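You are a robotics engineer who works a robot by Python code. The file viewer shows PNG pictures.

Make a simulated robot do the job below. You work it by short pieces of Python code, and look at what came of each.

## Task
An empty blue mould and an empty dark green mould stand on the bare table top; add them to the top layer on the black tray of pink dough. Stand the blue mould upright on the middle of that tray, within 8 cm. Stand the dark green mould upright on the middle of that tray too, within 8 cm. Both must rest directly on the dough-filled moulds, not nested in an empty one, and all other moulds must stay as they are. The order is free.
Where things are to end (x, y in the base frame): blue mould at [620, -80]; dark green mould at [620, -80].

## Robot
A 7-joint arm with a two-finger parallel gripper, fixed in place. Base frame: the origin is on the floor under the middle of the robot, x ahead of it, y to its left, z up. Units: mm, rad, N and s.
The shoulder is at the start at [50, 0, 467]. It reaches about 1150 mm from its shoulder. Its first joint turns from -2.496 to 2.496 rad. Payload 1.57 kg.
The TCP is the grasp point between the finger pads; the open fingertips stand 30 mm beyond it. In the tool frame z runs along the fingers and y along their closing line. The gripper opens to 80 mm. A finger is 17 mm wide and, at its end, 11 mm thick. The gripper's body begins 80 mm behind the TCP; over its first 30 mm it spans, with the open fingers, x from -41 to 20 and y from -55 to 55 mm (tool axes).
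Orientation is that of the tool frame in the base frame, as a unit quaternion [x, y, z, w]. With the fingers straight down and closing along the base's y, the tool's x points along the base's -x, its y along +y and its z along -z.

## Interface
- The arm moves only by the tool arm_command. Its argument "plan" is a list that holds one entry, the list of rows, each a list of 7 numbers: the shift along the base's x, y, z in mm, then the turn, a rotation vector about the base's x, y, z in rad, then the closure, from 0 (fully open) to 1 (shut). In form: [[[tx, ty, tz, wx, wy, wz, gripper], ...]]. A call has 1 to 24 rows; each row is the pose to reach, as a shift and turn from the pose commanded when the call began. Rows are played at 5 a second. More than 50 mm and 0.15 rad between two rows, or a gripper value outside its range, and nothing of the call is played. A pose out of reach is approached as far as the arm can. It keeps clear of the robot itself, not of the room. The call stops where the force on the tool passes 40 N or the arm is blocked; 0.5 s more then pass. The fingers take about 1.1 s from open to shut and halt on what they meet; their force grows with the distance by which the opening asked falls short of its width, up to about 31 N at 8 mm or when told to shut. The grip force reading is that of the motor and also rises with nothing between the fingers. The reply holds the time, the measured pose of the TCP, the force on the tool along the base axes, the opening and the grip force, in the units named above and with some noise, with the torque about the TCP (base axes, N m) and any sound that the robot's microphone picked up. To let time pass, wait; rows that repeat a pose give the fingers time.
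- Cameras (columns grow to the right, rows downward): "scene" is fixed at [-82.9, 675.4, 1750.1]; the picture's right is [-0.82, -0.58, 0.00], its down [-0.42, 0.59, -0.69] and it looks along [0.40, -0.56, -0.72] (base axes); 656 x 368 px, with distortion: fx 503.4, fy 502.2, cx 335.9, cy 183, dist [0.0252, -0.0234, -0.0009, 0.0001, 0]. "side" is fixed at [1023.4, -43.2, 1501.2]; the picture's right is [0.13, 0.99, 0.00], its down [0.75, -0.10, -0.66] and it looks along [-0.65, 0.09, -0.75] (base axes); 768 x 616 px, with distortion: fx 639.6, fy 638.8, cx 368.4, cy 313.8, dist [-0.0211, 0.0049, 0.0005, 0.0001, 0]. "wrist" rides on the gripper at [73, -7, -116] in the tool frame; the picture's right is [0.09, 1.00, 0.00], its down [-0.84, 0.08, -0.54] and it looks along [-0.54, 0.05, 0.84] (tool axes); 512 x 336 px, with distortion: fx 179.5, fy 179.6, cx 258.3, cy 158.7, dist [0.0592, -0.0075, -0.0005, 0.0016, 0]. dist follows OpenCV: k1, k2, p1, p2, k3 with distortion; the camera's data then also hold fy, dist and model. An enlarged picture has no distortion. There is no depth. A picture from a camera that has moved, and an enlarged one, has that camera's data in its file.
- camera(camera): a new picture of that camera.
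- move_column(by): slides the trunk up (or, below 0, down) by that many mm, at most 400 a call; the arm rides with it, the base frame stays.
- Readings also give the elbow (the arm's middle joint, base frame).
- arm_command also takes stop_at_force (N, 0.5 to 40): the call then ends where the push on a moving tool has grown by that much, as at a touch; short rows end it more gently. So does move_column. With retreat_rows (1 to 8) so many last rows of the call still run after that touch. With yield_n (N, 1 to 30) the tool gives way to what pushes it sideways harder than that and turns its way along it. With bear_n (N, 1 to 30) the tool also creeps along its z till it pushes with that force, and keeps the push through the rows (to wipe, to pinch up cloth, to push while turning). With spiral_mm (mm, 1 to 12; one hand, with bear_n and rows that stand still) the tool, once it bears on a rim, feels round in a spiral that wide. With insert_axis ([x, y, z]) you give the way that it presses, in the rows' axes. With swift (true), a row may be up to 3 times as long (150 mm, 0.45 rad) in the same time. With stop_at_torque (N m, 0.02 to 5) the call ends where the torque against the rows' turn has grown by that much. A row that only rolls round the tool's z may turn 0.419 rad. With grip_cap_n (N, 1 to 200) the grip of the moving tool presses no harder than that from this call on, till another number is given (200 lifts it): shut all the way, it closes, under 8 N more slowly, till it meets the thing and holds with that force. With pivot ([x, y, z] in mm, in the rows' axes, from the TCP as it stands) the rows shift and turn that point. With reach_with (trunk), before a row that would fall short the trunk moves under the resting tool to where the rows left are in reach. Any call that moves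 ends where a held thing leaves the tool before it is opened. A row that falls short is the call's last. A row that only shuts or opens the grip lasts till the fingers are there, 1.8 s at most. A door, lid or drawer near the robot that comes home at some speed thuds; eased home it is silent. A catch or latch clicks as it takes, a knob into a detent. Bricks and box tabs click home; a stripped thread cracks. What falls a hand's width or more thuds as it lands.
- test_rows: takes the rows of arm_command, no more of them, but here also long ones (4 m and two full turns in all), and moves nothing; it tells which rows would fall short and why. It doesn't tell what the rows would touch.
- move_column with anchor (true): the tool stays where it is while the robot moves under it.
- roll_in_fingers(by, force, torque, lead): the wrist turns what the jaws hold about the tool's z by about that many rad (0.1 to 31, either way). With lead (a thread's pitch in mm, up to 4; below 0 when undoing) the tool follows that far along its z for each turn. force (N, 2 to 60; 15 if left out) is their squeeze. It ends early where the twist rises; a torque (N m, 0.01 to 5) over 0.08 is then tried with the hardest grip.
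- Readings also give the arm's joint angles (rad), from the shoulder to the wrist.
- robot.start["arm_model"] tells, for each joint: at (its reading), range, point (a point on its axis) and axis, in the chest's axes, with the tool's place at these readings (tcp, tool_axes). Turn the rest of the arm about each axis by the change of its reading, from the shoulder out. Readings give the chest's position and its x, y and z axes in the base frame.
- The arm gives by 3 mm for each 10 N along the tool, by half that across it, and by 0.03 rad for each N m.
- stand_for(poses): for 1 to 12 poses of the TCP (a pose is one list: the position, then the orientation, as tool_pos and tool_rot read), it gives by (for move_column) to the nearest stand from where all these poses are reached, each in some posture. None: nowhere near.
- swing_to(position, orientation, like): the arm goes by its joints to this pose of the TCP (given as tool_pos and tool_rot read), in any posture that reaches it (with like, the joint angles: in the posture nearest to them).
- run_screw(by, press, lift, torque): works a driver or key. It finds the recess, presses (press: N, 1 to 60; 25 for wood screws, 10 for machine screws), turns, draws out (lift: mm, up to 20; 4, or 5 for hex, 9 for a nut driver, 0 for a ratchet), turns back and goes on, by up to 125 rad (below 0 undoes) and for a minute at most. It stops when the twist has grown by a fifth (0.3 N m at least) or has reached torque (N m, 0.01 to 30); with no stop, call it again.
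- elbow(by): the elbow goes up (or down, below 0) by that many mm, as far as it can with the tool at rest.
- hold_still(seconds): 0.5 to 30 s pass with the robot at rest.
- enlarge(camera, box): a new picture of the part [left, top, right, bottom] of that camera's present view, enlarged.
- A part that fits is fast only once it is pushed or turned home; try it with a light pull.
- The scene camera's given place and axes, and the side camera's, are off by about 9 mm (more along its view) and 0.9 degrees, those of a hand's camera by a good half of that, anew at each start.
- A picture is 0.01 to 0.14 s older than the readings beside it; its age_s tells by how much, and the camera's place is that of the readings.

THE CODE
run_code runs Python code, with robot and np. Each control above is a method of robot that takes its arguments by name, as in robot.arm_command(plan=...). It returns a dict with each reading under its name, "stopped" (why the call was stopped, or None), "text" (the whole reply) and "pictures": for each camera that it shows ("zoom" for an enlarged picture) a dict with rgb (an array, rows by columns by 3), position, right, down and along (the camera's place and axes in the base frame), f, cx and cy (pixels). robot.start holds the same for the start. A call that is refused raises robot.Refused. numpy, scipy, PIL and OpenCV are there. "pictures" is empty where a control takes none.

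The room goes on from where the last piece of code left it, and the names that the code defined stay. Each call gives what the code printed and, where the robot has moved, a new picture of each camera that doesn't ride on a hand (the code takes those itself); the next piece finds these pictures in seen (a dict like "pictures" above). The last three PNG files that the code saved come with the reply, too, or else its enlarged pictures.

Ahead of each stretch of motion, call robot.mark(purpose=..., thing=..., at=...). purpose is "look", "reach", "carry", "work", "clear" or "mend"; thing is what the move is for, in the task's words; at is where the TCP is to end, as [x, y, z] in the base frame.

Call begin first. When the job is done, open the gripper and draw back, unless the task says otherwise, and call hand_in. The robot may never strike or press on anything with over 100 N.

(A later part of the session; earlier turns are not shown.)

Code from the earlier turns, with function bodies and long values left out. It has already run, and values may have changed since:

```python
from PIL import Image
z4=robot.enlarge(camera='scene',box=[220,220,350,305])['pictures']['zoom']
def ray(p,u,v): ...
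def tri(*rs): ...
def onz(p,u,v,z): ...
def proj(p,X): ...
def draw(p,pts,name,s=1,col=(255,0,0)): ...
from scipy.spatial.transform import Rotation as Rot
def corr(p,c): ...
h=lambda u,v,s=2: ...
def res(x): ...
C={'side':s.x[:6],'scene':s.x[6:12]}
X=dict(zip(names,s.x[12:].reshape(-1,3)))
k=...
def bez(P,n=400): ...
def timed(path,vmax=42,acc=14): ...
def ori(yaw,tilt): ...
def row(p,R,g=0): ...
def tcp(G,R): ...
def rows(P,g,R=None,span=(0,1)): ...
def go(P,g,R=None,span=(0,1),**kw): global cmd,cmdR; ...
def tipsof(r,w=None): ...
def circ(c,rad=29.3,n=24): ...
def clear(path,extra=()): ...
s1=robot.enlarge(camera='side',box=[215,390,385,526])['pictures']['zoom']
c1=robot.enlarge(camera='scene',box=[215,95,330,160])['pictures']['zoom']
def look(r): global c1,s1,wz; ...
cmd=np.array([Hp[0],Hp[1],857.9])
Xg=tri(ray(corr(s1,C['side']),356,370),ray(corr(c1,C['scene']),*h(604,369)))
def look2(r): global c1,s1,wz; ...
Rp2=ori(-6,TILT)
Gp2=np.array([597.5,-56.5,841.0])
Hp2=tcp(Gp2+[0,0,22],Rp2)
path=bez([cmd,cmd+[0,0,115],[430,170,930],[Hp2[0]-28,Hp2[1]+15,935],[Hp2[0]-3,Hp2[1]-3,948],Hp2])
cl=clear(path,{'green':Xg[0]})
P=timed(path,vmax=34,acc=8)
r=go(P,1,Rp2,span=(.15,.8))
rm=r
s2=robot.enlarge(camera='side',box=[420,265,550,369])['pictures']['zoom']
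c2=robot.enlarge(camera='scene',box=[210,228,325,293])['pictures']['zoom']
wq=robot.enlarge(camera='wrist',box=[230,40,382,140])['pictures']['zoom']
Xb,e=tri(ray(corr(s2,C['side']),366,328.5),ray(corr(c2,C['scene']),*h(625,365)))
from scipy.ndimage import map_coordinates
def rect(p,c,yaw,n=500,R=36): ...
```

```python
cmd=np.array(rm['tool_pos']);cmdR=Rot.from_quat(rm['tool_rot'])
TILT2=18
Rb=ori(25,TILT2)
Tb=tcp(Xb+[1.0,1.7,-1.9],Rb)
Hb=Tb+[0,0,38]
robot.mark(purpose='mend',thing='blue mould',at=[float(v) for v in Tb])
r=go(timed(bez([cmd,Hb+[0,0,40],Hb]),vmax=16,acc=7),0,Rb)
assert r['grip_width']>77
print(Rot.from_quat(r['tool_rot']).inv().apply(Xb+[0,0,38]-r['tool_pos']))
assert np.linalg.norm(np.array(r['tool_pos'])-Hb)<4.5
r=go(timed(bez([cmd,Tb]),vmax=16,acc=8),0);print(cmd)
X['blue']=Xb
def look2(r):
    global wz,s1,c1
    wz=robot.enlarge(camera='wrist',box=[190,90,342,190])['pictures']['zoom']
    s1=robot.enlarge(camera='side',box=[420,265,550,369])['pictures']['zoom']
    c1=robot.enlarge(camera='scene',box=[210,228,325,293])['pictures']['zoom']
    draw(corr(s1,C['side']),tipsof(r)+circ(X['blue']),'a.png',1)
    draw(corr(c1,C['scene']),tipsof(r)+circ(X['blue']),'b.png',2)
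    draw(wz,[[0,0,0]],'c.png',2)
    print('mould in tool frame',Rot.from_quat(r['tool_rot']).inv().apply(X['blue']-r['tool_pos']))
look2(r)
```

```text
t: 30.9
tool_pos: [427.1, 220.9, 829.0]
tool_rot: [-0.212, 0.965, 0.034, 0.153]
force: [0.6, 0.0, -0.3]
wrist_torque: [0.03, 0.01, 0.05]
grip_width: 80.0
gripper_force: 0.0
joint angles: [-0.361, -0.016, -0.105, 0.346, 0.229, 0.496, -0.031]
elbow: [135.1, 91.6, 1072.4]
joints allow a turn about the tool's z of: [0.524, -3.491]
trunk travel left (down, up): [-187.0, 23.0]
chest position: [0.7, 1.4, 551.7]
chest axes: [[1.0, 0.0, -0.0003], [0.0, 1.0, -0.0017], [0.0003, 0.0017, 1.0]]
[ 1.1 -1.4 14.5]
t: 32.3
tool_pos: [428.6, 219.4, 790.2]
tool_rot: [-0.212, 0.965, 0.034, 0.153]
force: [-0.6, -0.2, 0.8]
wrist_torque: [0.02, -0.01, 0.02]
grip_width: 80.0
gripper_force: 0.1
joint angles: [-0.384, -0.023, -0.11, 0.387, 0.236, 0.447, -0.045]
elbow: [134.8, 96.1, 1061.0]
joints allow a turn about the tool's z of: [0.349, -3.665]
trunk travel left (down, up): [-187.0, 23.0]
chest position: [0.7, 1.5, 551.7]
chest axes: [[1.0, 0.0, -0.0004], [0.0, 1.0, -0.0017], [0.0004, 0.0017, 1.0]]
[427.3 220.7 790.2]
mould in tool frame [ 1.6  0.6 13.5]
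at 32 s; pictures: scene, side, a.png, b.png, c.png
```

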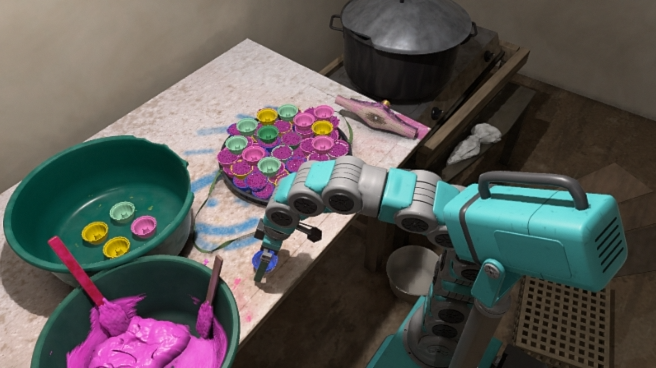

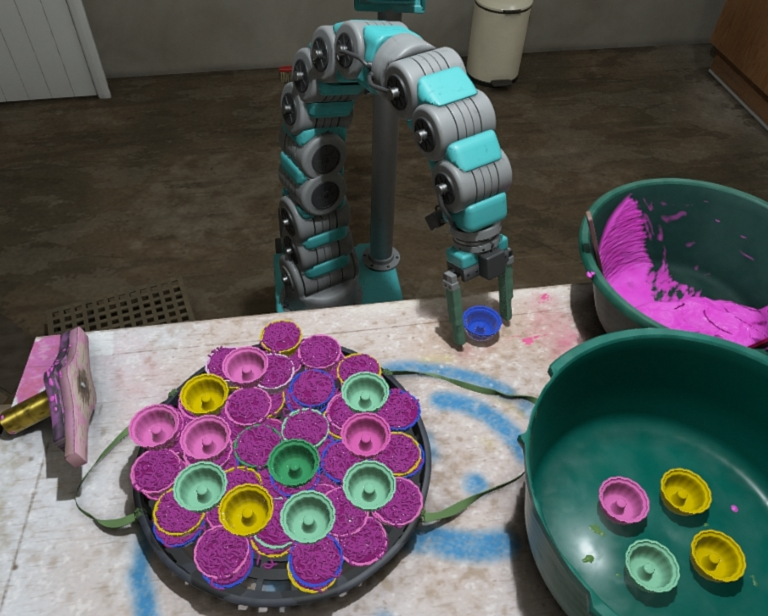

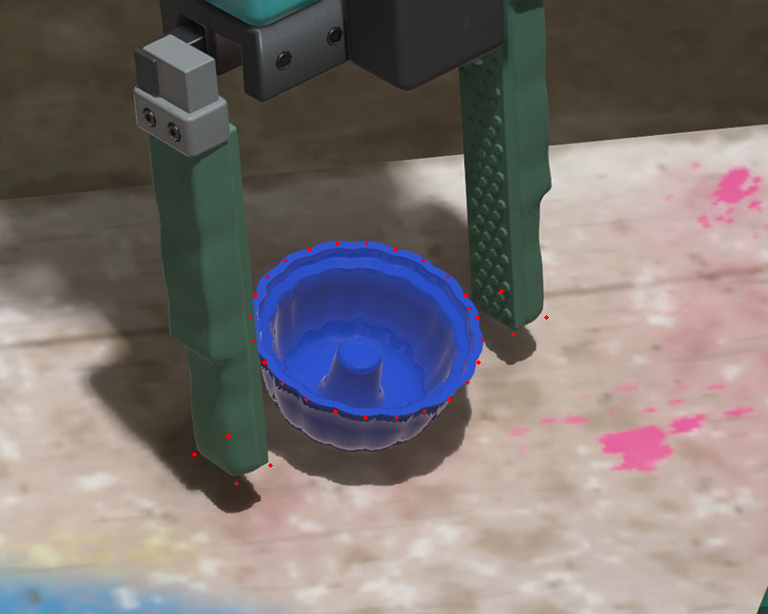

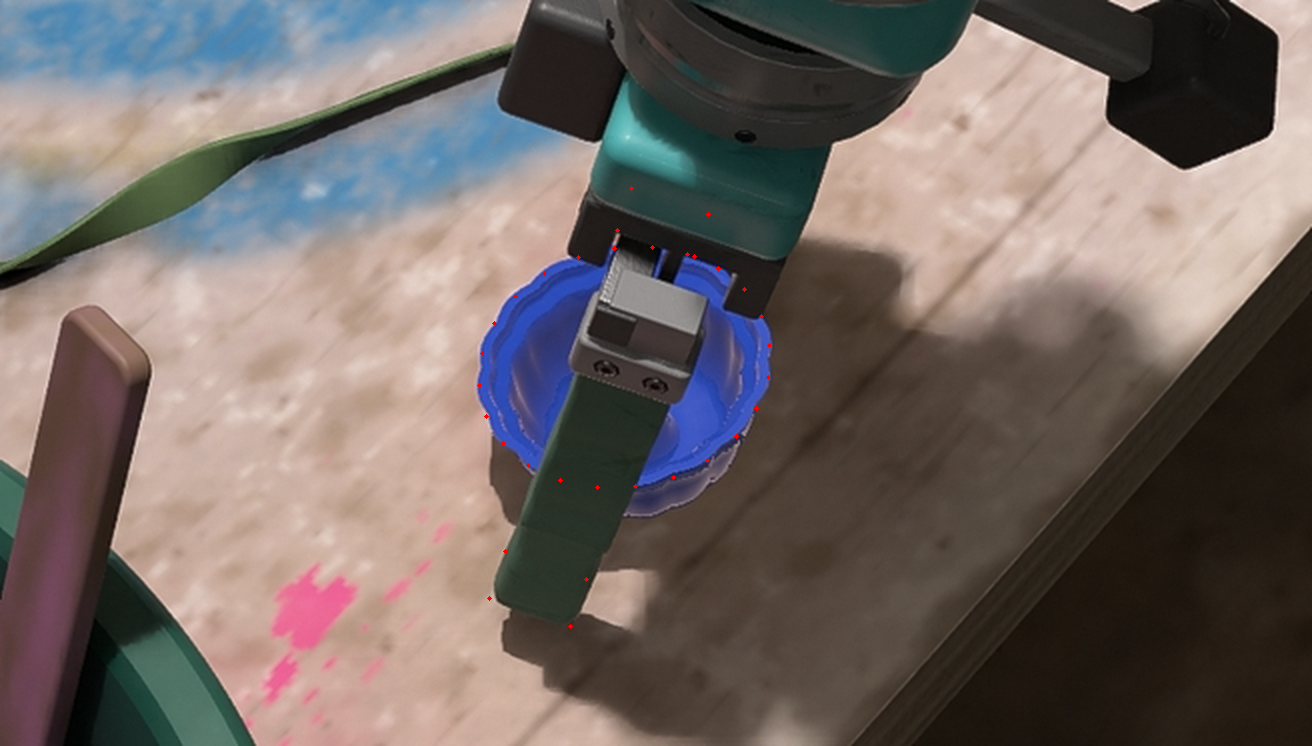

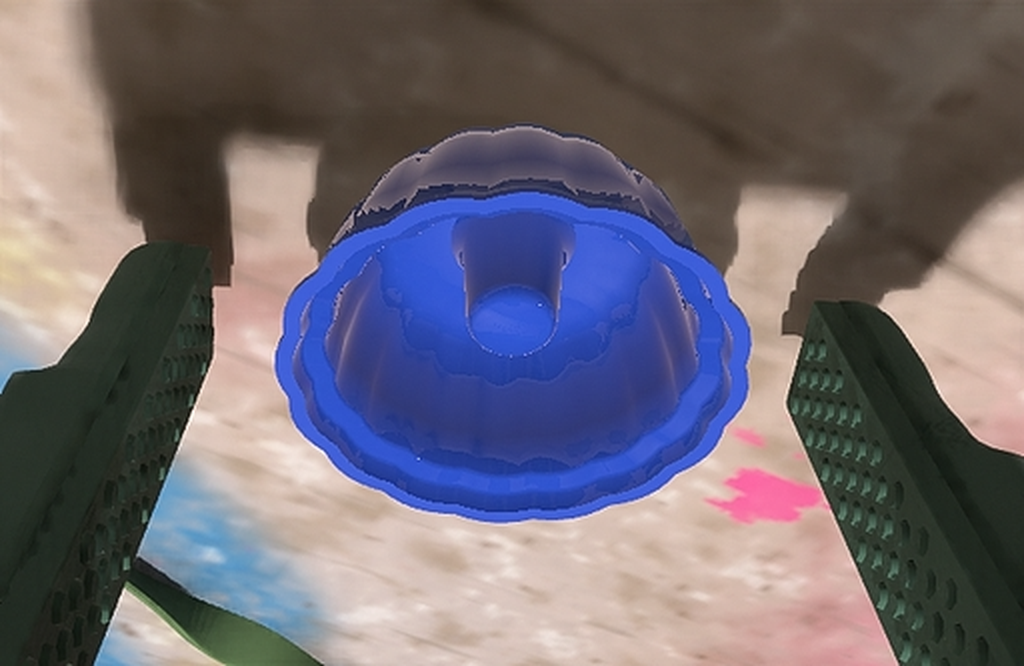

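```python
import time
wa=wz
r=robot.arm_command(plan=[[[0,0,0,0,0,0,1.0]]],grip_cap_n=5);print(r['text']);r7=r
wb=robot.enlarge(camera='wrist',box=[190,90,342,190])['pictures']['zoom']
time.sleep(0.8)
look2(r);wc=wz
def bl(p):
    a=p['rgb'].astype(int);m=(a[...,2]-a[...,0]>60);y,x=np.nonzero(m);return np.array([x.mean(),y.mean(),x.min(),x.max(),y.min(),y.max()])
for p in(wa,wb,wc):print(bl(p))
Image.fromarray(np.hstack([wa['rgb'],wb['rgb'],wc['rgb']])).save('b.png')
```

```text
t: 34.5
tool_pos: [427.0, 220.6, 790.1]
tool_rot: [-0.213, 0.964, 0.035, 0.153]
force: [0.2, 0.3, 0.5]
mean force: [-0.06, 0.01, -0.05]
wrist_torque: [0.02, -0.03, 0.01]
grip_width: 56.6
gripper_force: 5.2
joint angles: [-0.384, -0.023, -0.108, 0.387, 0.236, 0.449, -0.045]
elbow: [134.8, 96.1, 1061.0]
joints allow a turn about the tool's z of: [0.349, -3.665]
trunk travel left (down, up): [-187.0, 23.0]
chest position: [0.7, 1.5, 551.7]
chest axes: [[1.0, 0.0, -0.0003], [0.0, 1.0, -0.0017], [0.0003, 0.0017, 1.0]]
mould in tool frame [ 0.6 -1.2 13.7]
[246.4 185.1   0.  375.   95.  332. ]
[241.4 183.3   0.  376.   96.  316. ]
[242.7 182.9   0.  376.   96.  315. ]
at 35 s; pictures: scene, side, a.png, c.png, b.png
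```

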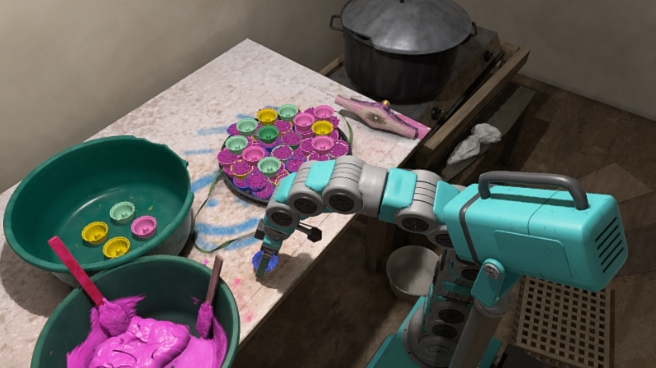

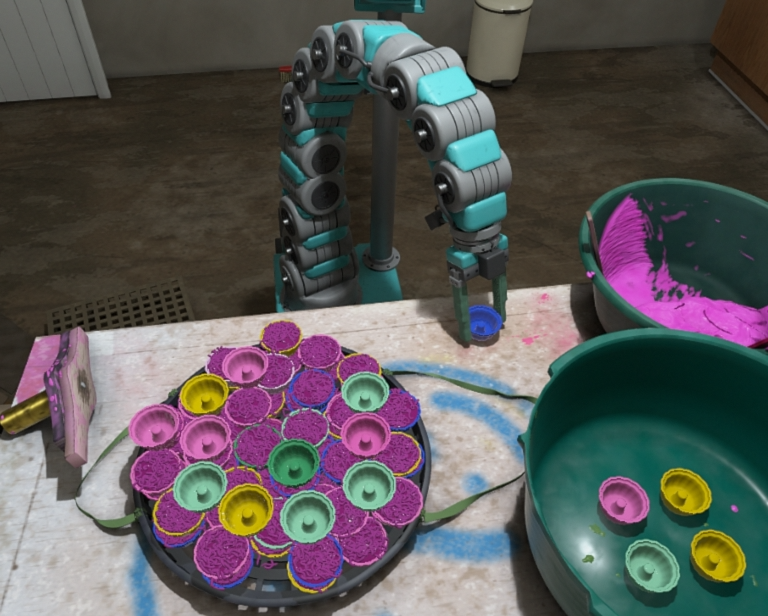

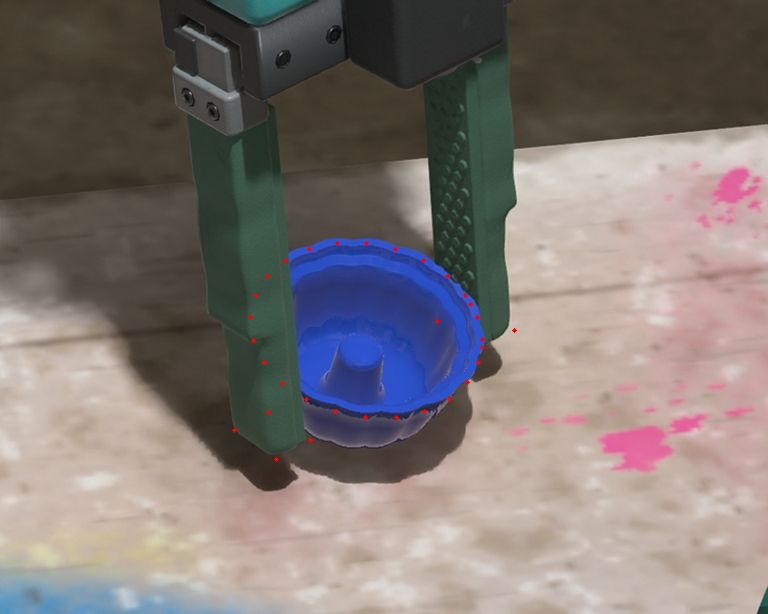

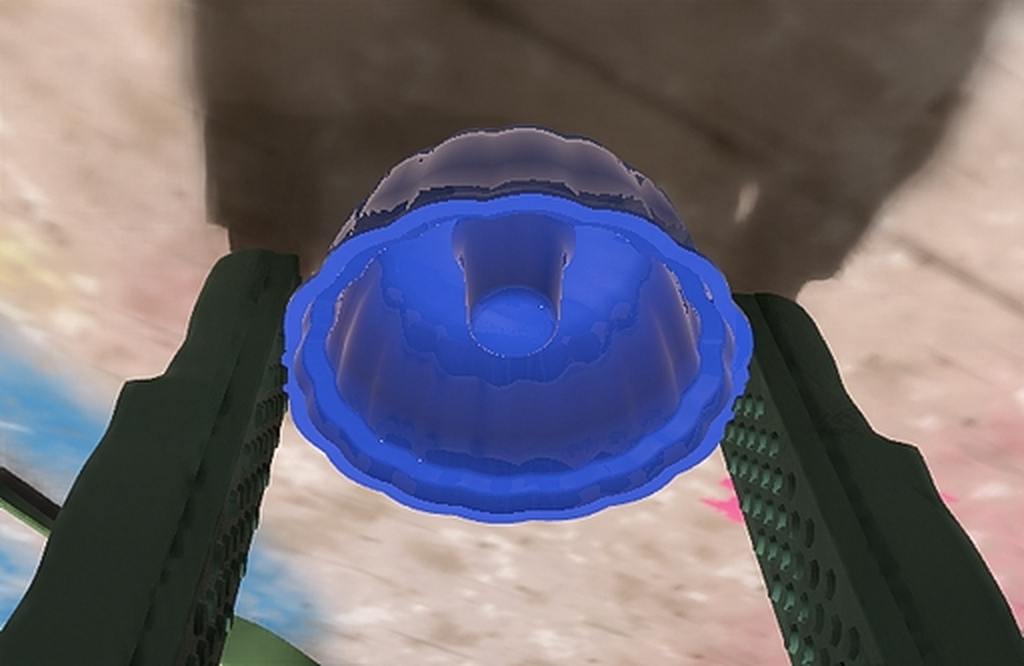

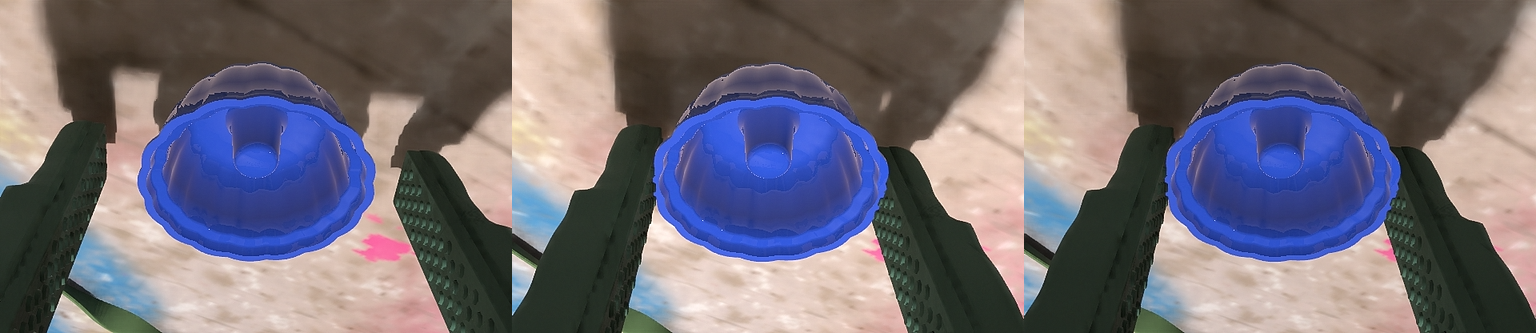

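```python
Rp2=ori(-6,TILT2)
Gp2=np.array([598.5,-56.5,841.0])
Hp2=tcp(Gp2+[0,0,21],Rp2)
path=bez([cmd,cmd+[0,0,115],[445,130,920],[Hp2[0]-45,Hp2[1]+5,920],[Hp2[0]-6,Hp2[1]-4,935],Hp2])
cl=clear(path,{'green':Xg[0]});print(cl,path[:,2].max())
assert min(cl[k] for k in('I','J','fy','fb'))>18
k=int(np.argmax(path[:,2]>825))
print(robot.test_rows(plan=[rows(timed(path,vmax=30,acc=8),1,Rp2,(.2,.8))])['text'])
def bl(p):
    a=p['rgb'].astype(int);m=(a[...,2]-a[...,1]>70)&(a[...,2]-a[...,0]>90);y,x=np.nonzero(m);return np.r_[np.percentile(x,[.5,99.5]),np.percentile(y,[.5,99.5])]
ref=bl(wc)
robot.mark(purpose='carry',thing='blue mould',at=[float(v) for v in tcp(Gp2,Rp2)])
r=go(timed(path[:k+1],vmax=20,acc=8),1)
wd=robot.enlarge(camera='wrist',box=[190,90,342,190])['pictures']['zoom']
print(ref,bl(wd))
if not r['stopped'] and r['grip_width']>56.2 and np.abs(bl(wd)-ref).max()<5:
    r=go(timed(path[k:],vmax=30,acc=7),1,Rp2,span=(.05,.8));print(cmd)
look(r);print(bl(wz))
```

```text
{'A': 40.7, 'B': 65.4, 'C': 114.8, 'D': 56.6, 'E': 82.8, 'F': 73.2, 'G': 70.5, 'H': 63.5, 'I': 22.0, 'J': 17.2, 'green': 5.5, 'fy': 41.9, 'fb': 46.8} 918.3597271022653
Traceback (most recent call last):
  File "code22", line 7, in <module>
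    assert min(cl[k] for k in('I','J','fy','fb'))>18
           ^^^^^^^^^^^^^^^^^^^^^^^^^^^^^^^^^^^^^^^^^
AssertionError
at 35 s; pictures: none, as the robot has not moved
```

```python
Gp2=np.array([598.0,-56.8,841.0])
Hp2=tcp(Gp2+[0,0,21],Rp2)
path=bez([cmd,cmd+[0,0,115],[445,130,920],[Hp2[0]-45,Hp2[1]-2,922],[Hp2[0]-6,Hp2[1]-6,937],Hp2])
cl=clear(path,{'green':Xg[0]});print(cl,path[:,2].max())
assert min(cl[k] for k in('I','J','fy','fb'))>18
k=int(np.argmax(path[:,2]>825))
t=robot.test_rows(plan=[rows(timed(path,vmax=30,acc=8),1,Rp2,(.2,.8))])['text'];assert t.startswith('every'),t
def bl(p):
    a=p['rgb'].astype(int);m=(a[...,2]-a[...,1]>70)&(a[...,2]-a[...,0]>90);m[:,:125]=0;y,x=np.nonzero(m);return np.r_[np.percentile(x,[.5,99.5]),np.percentile(y,[.5,99.5])]
ref=bl(wc)
robot.mark(purpose='carry',thing='blue mould',at=[float(v) for v in tcp(Gp2,Rp2)])
r=go(timed(path[:k+1],vmax=20,acc=8),1)
wd=robot.enlarge(camera='wrist',box=[190,90,342,190])['pictures']['zoom']
print(ref,bl(wd))
if not r['stopped'] and r['grip_width']>56.2 and np.abs(bl(wd)-ref).max()<5:
    r=go(timed(path[k:],vmax=30,acc=7),1,Rp2,span=(.05,.8));print(cmd)
look(r);print(bl(wz))
```

```text
{'A': 38.5, 'B': 64.0, 'C': 113.9, 'D': 56.0, 'E': 82.8, 'F': 73.5, 'G': 71.0, 'H': 64.1, 'I': 22.5, 'J': 18.8, 'green': 5.9, 'fy': 42.2, 'fb': 47.4} 919.6398710742674
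t: 36.0
tool_pos: [427.6, 217.1, 826.6]
tool_rot: [-0.213, 0.964, 0.035, 0.153]
force: [0.4, -0.5, 0.1]
wrist_torque: [0.0, -0.03, -0.04]
grip_width: 56.6
gripper_force: 4.4
joint angles: [-0.358, -0.017, -0.099, 0.351, 0.222, 0.49, -0.04]
elbow: [135.0, 88.7, 1071.4]
joints allow a turn about the tool's z of: [0.524, -3.665]
trunk travel left (down, up): [-187.0, 23.0]
chest position: [0.7, 1.4, 551.7]
chest axes: [[1.0, 0.0, -0.0003], [0.0, 1.0, -0.0017], [0.0003, 0.0017, 1.0]]
[145. 371. 100. 258.] [145. 371. 100. 258.]
t: 40.7
tool_pos: [592.6, -55.8, 879.4]
tool_rot: [0.053, 0.986, -0.007, 0.156]
force: [0.8, -0.5, 1.4]
wrist_torque: [-0.01, 0.02, 0.0]
grip_width: 56.6
gripper_force: 4.7
joint angles: [0.044, 0.115, 0.028, 0.171, -0.061, 0.6, 0.014]
elbow: [281.8, -27.4, 1062.0]
joints allow a turn about the tool's z of: [2.967, -2.967]
trunk travel left (down, up): [-187.0, 23.0]
chest position: [0.6, -0.1, 551.6]
chest axes: [[1.0, 0.0, -0.0013], [0.0, 1.0, -0.0008], [0.0013, 0.0008, 1.0]]
[593.1 -56.3 877.2]
rim [597.2 -56.3 865.1]
[145.  403.   10.2 258. ]
at 41 s; pictures: scene, side, a.png, b.png, c.png
```

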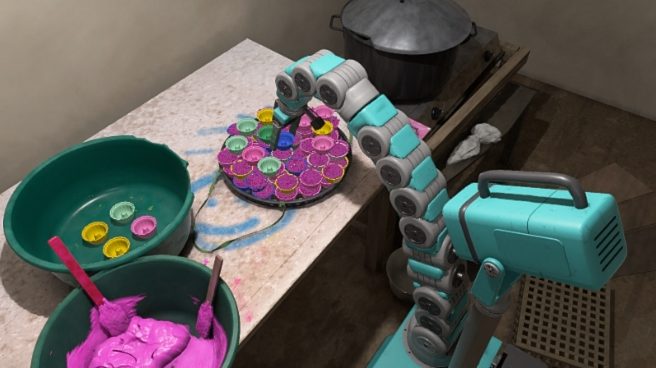

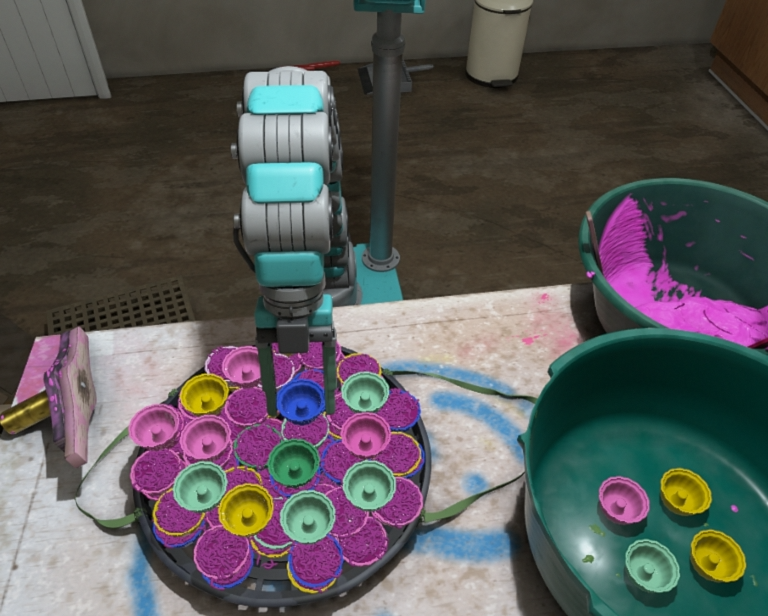

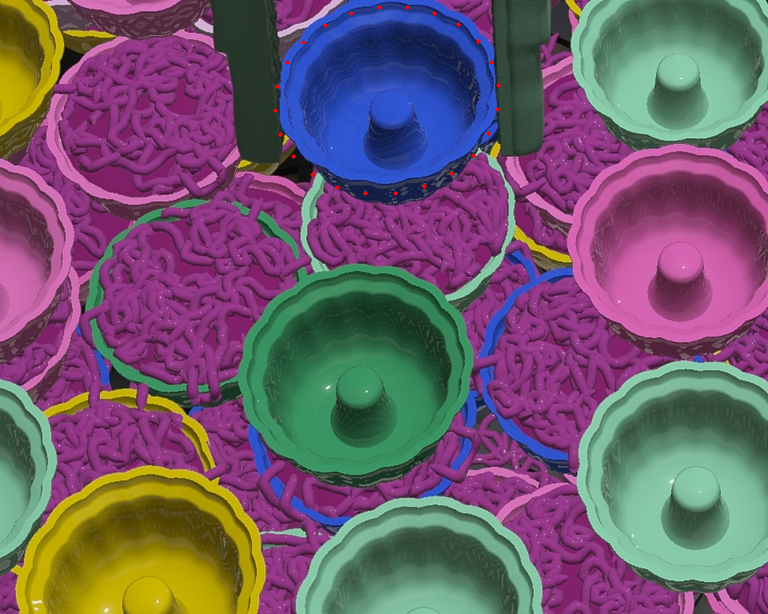

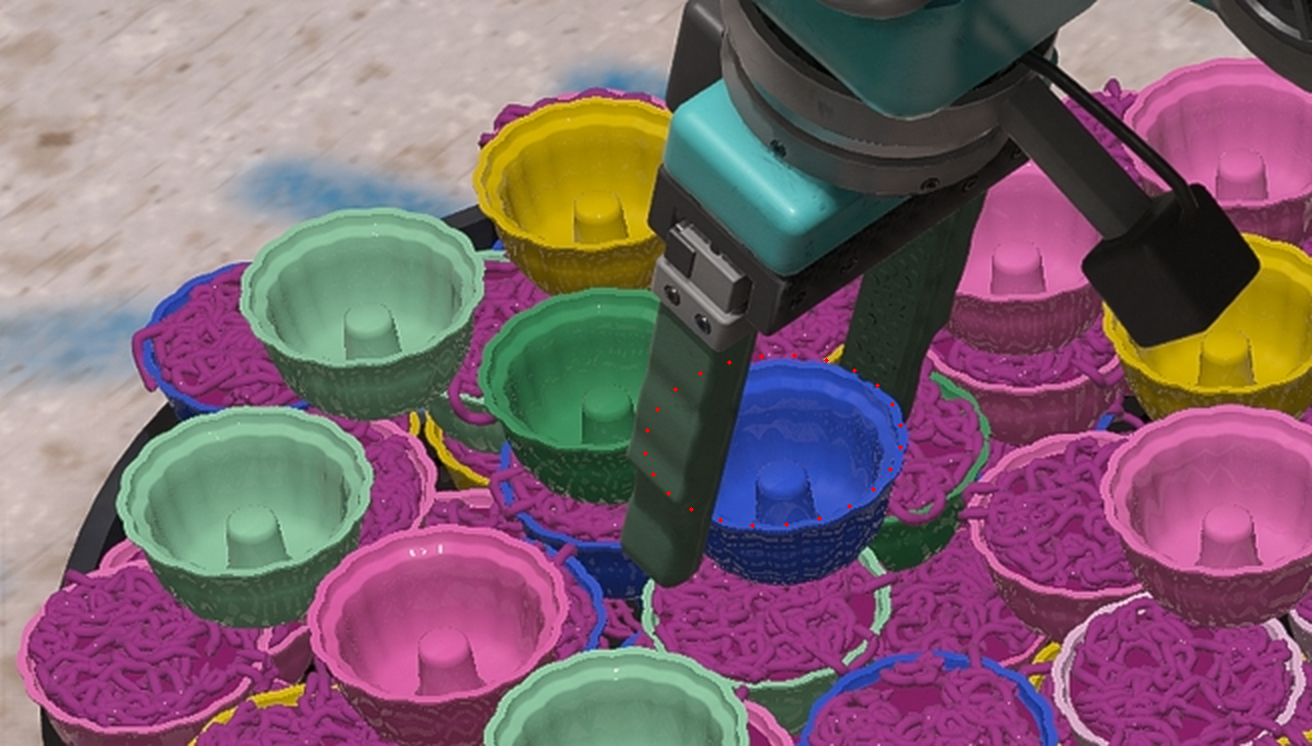

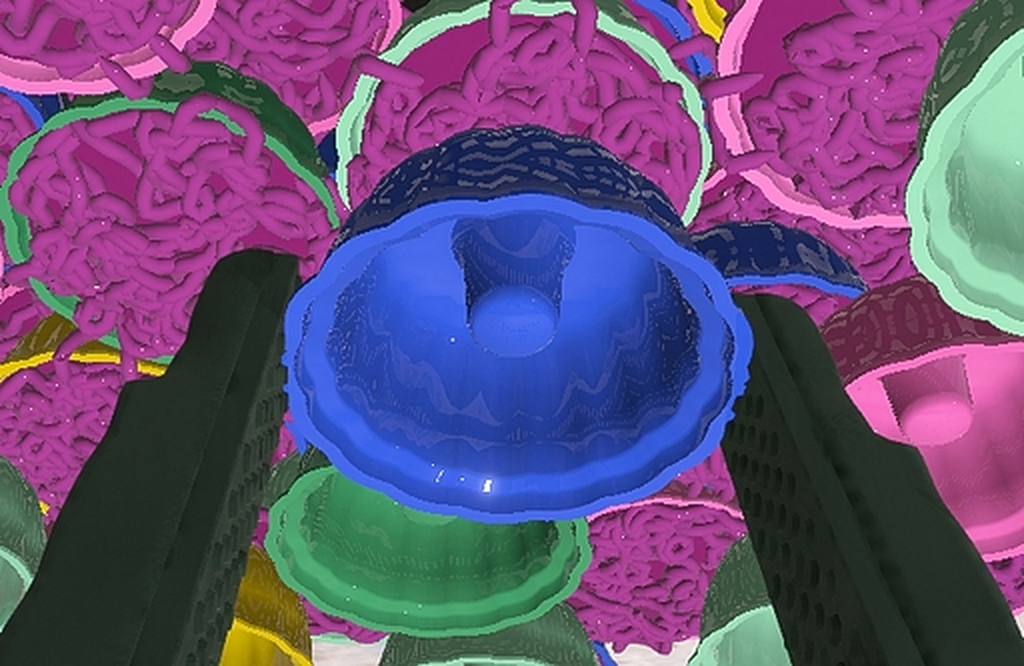

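```python
dz=np.array([4,9,13,16,18,19.5,20.5,21.3,22.0,22.6])
c0=cmd.copy()
P=cmd-np.outer(dz,[0,0,1])+np.outer(np.minimum(dz/13,1),[2.0,0,0])
r=go(P,1,stop_at_force=1.8);r8=r
look(r)
```

```text
t: 42.8
tool_pos: [595.3, -55.7, 855.1]
tool_rot: [0.053, 0.986, -0.007, 0.156]
force: [0.2, 0.7, 1.3]
wrist_torque: [0.03, -0.03, -0.01]
grip_width: 56.6
gripper_force: 4.6
joint angles: [0.045, 0.106, 0.03, 0.202, -0.063, 0.567, 0.017]
elbow: [279.2, -28.7, 1057.4]
joints allow a turn about the tool's z of: [2.967, -3.142]
trunk travel left (down, up): [-187.0, 23.0]
chest position: [0.6, -0.1, 551.6]
chest axes: [[1.0, 0.0, -0.0013], [0.0, 1.0, -0.0008], [0.0013, 0.0008, 1.0]]
rim [599.9 -56.2 840.8]
at 43 s; pictures: scene, side, a.png, b.png, c.png
```

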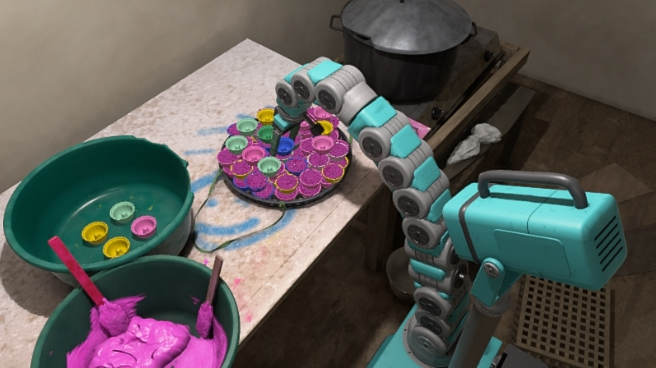

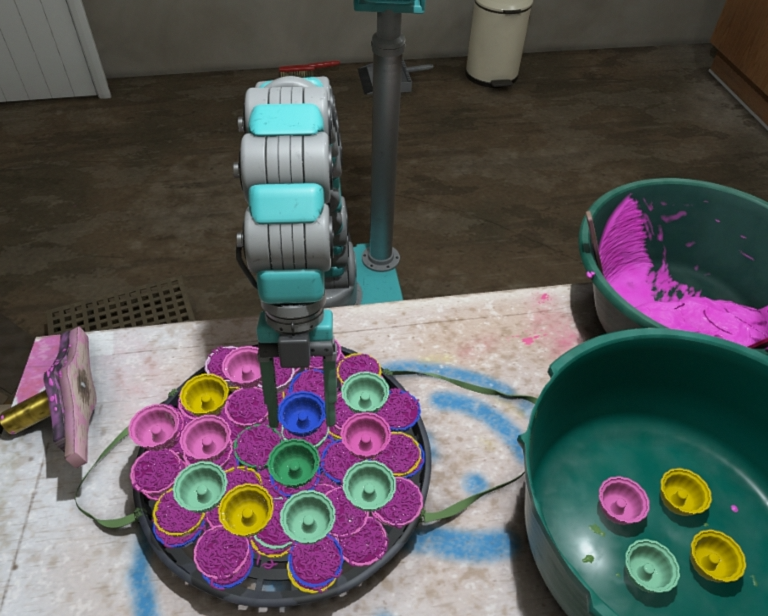

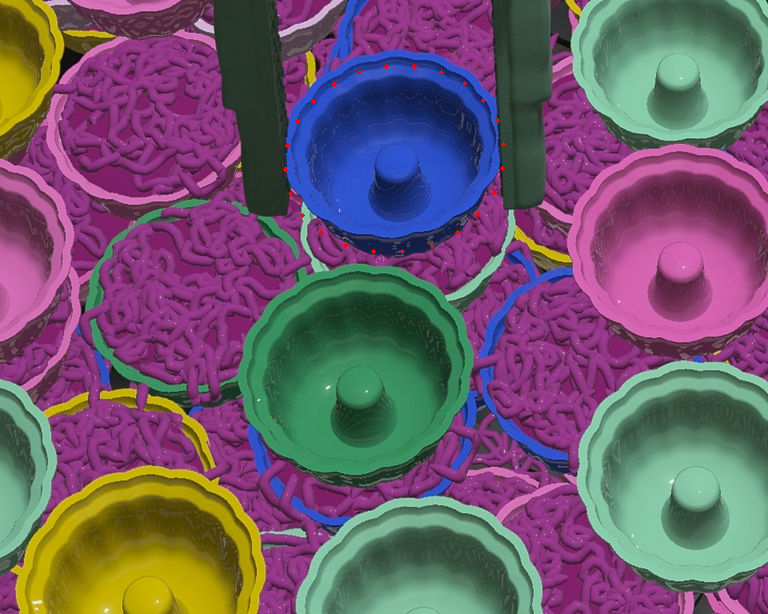

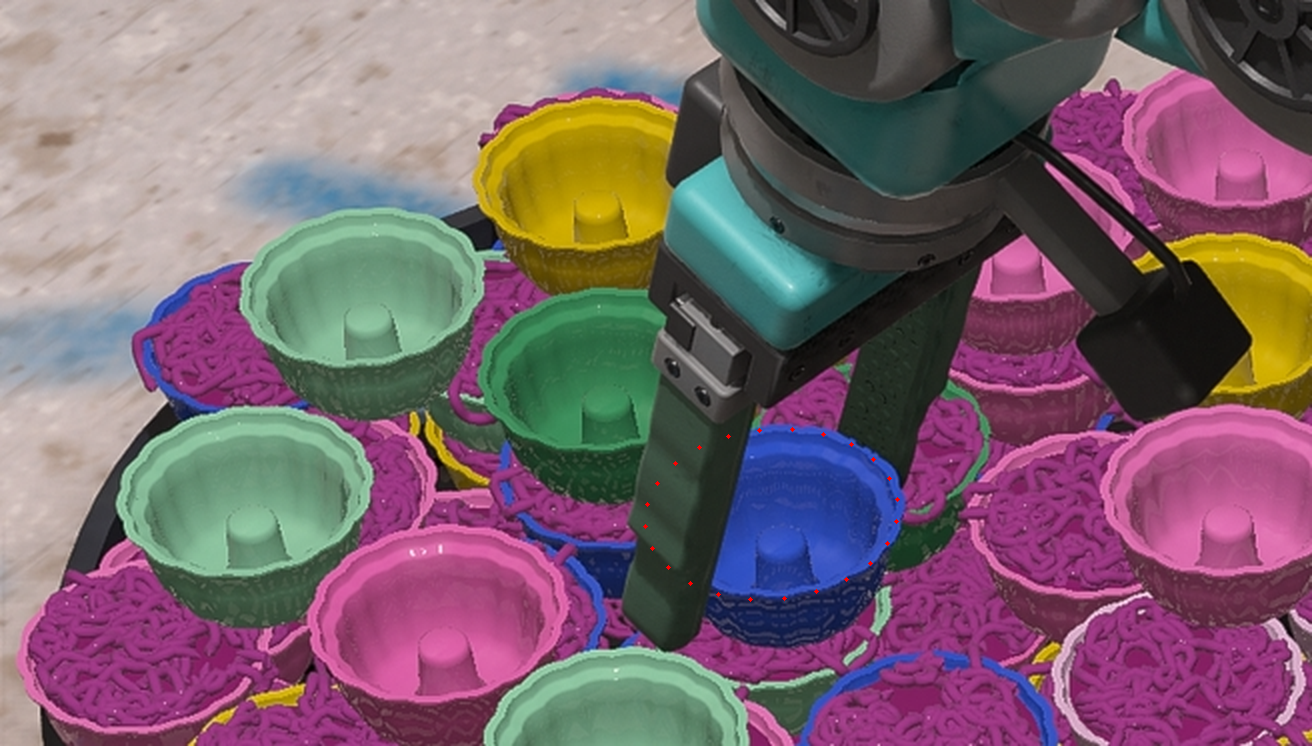

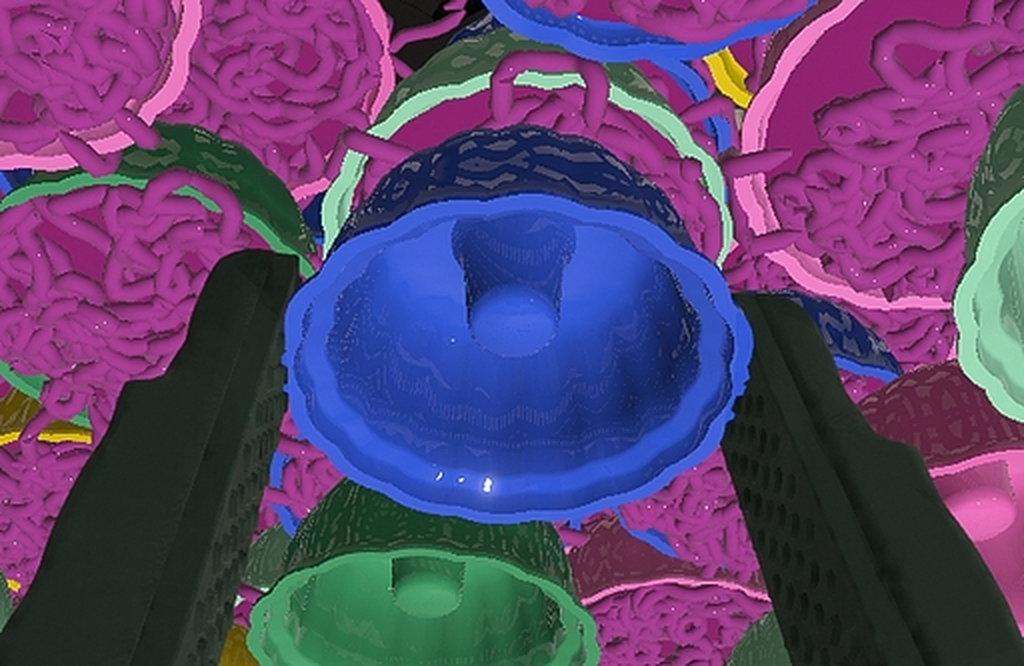

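```python
Xn,e=tri(ray(corr(s1,C['side']),394,145),ray(corr(c1,C['scene']),*h(776,512)));print(Xn,e)
assert Xn[2]<844.8
U=np.array([490,-45,935.])
robot.mark(purpose='clear',thing='blue mould',at=[float(v) for v in U])
r=robot.arm_command(plan=[[[0,0,0,0,0,0,0.15]]]);print(r['text'])
assert r['grip_width']>65
r=go(timed(bez([cmd,cmd+[-3,0,45],cmd+[-20,2,70],U]),vmax=26,acc=8),0.15)
s1=robot.enlarge(camera='side',box=[110,300,450,616])['pictures']['zoom']
c1=robot.enlarge(camera='scene',box=[205,90,365,215])['pictures']['zoom']
wz=robot.enlarge(camera='wrist',box=[150,60,370,204])['pictures']['zoom']
draw(corr(s1,C['side']),[X[k] for k in 'ABCDEFGHIJ'],'a.png',1);draw(corr(c1,C['scene']),[X[k] for k in 'ABCDEFGHIJ'],'b.png',2);draw(wz,[[0,0,0]],'c.png',2)
```

```text
[597.7 -55.7 842.7] [np.float64(0.2503317990172352), np.float64(0.250331799017217)]
t: 43.6
tool_pos: [593.6, -55.9, 854.9]
tool_rot: [0.052, 0.986, -0.007, 0.155]
force: [-0.3, 0.6, -0.2]
mean force: [0.04, 0.02, 0.88]
wrist_torque: [0.01, 0.01, 0.02]
grip_width: 67.5
gripper_force: 0.0
joint angles: [0.045, 0.106, 0.03, 0.202, -0.063, 0.565, 0.017]
elbow: [279.2, -28.7, 1057.4]
joints allow a turn about the tool's z of: [2.967, -3.142]
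trunk travel left (down, up): [-187.0, 23.0]
chest position: [0.7, -0.1, 551.6]
chest axes: [[1.0, 0.0, -0.0014], [0.0, 1.0, -0.0007], [0.0014, 0.0007, 1.0]]
t: 45.9
tool_pos: [490.5, -45.4, 935.5]
tool_rot: [0.052, 0.986, -0.007, 0.156]
force: [0.4, 0.1, 0.2]
wrist_torque: [-0.01, -0.03, 0.0]
grip_width: 67.5
gripper_force: 0.1
joint angles: [0.044, 0.04, 0.023, 0.194, -0.059, 0.644, 0.021]
elbow: [186.4, -19.9, 1095.9]
joints allow a turn about the tool's z of: [3.142, -3.142]
trunk travel left (down, up): [-187.0, 23.0]
chest position: [0.3, -0.1, 551.6]
chest axes: [[1.0, 0.0, -0.0008], [0.0, 1.0, -0.0008], [0.0008, 0.0008, 1.0]]
at 46 s; pictures: scene, side, a.png, b.png, c.png
```

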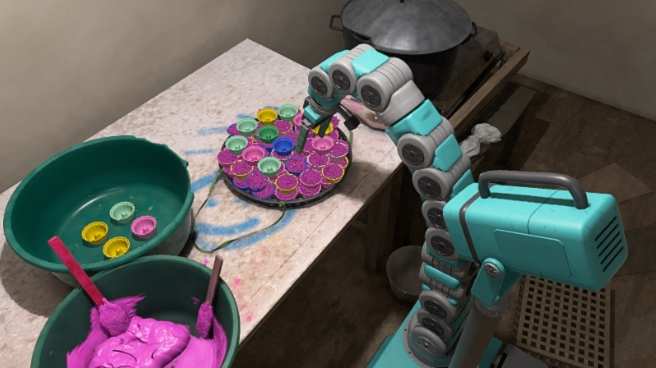

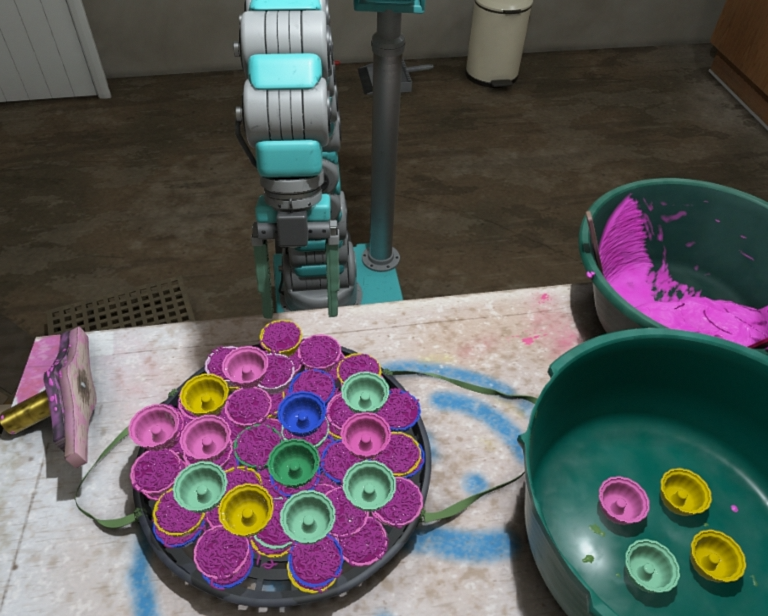

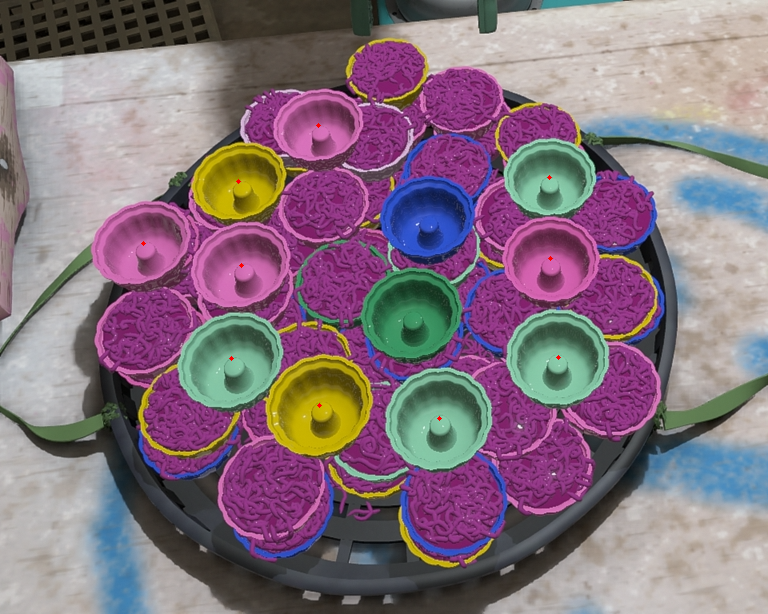

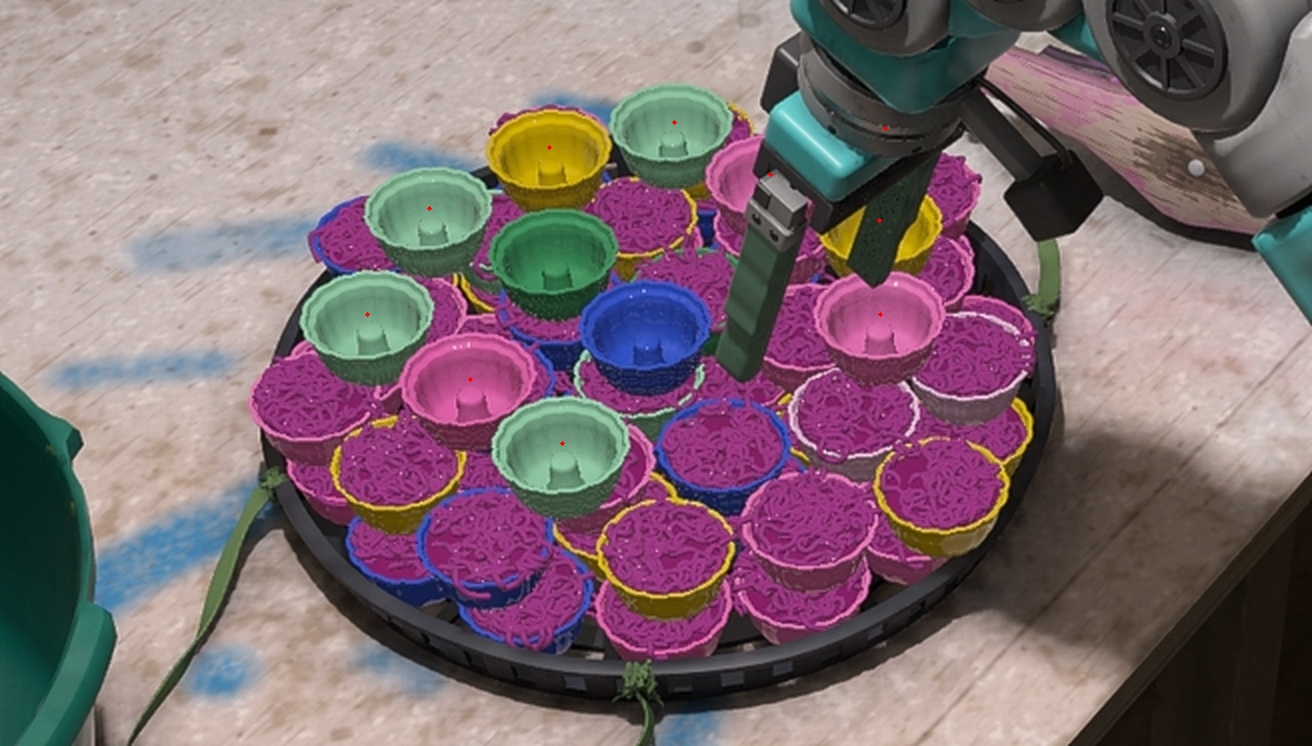

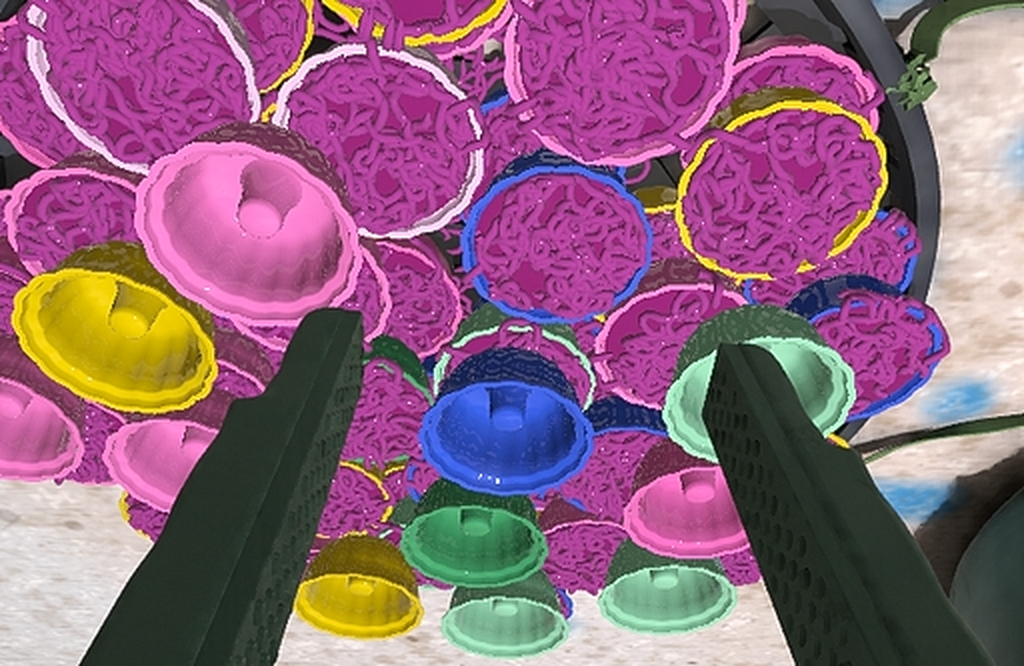

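```python
for n,a,b in(('blue',(428,217),(645,323)),('green',(412,313),(552,249))):
    p,e=tri(ray(corr(s1,C['side']),*a),ray(corr(c1,C['scene']),*h(*b)));print(n,p,np.linalg.norm(p[:2]-[620,-80]))
```

```text
blue [598.1 -56.1 843.7] 32.42974675042874
green [663.7 -69.9 844.4] 44.81679714649639
at 46 s; pictures: none, as the robot has not moved
```

Request:
hand_in()

```text
Handed in.
```

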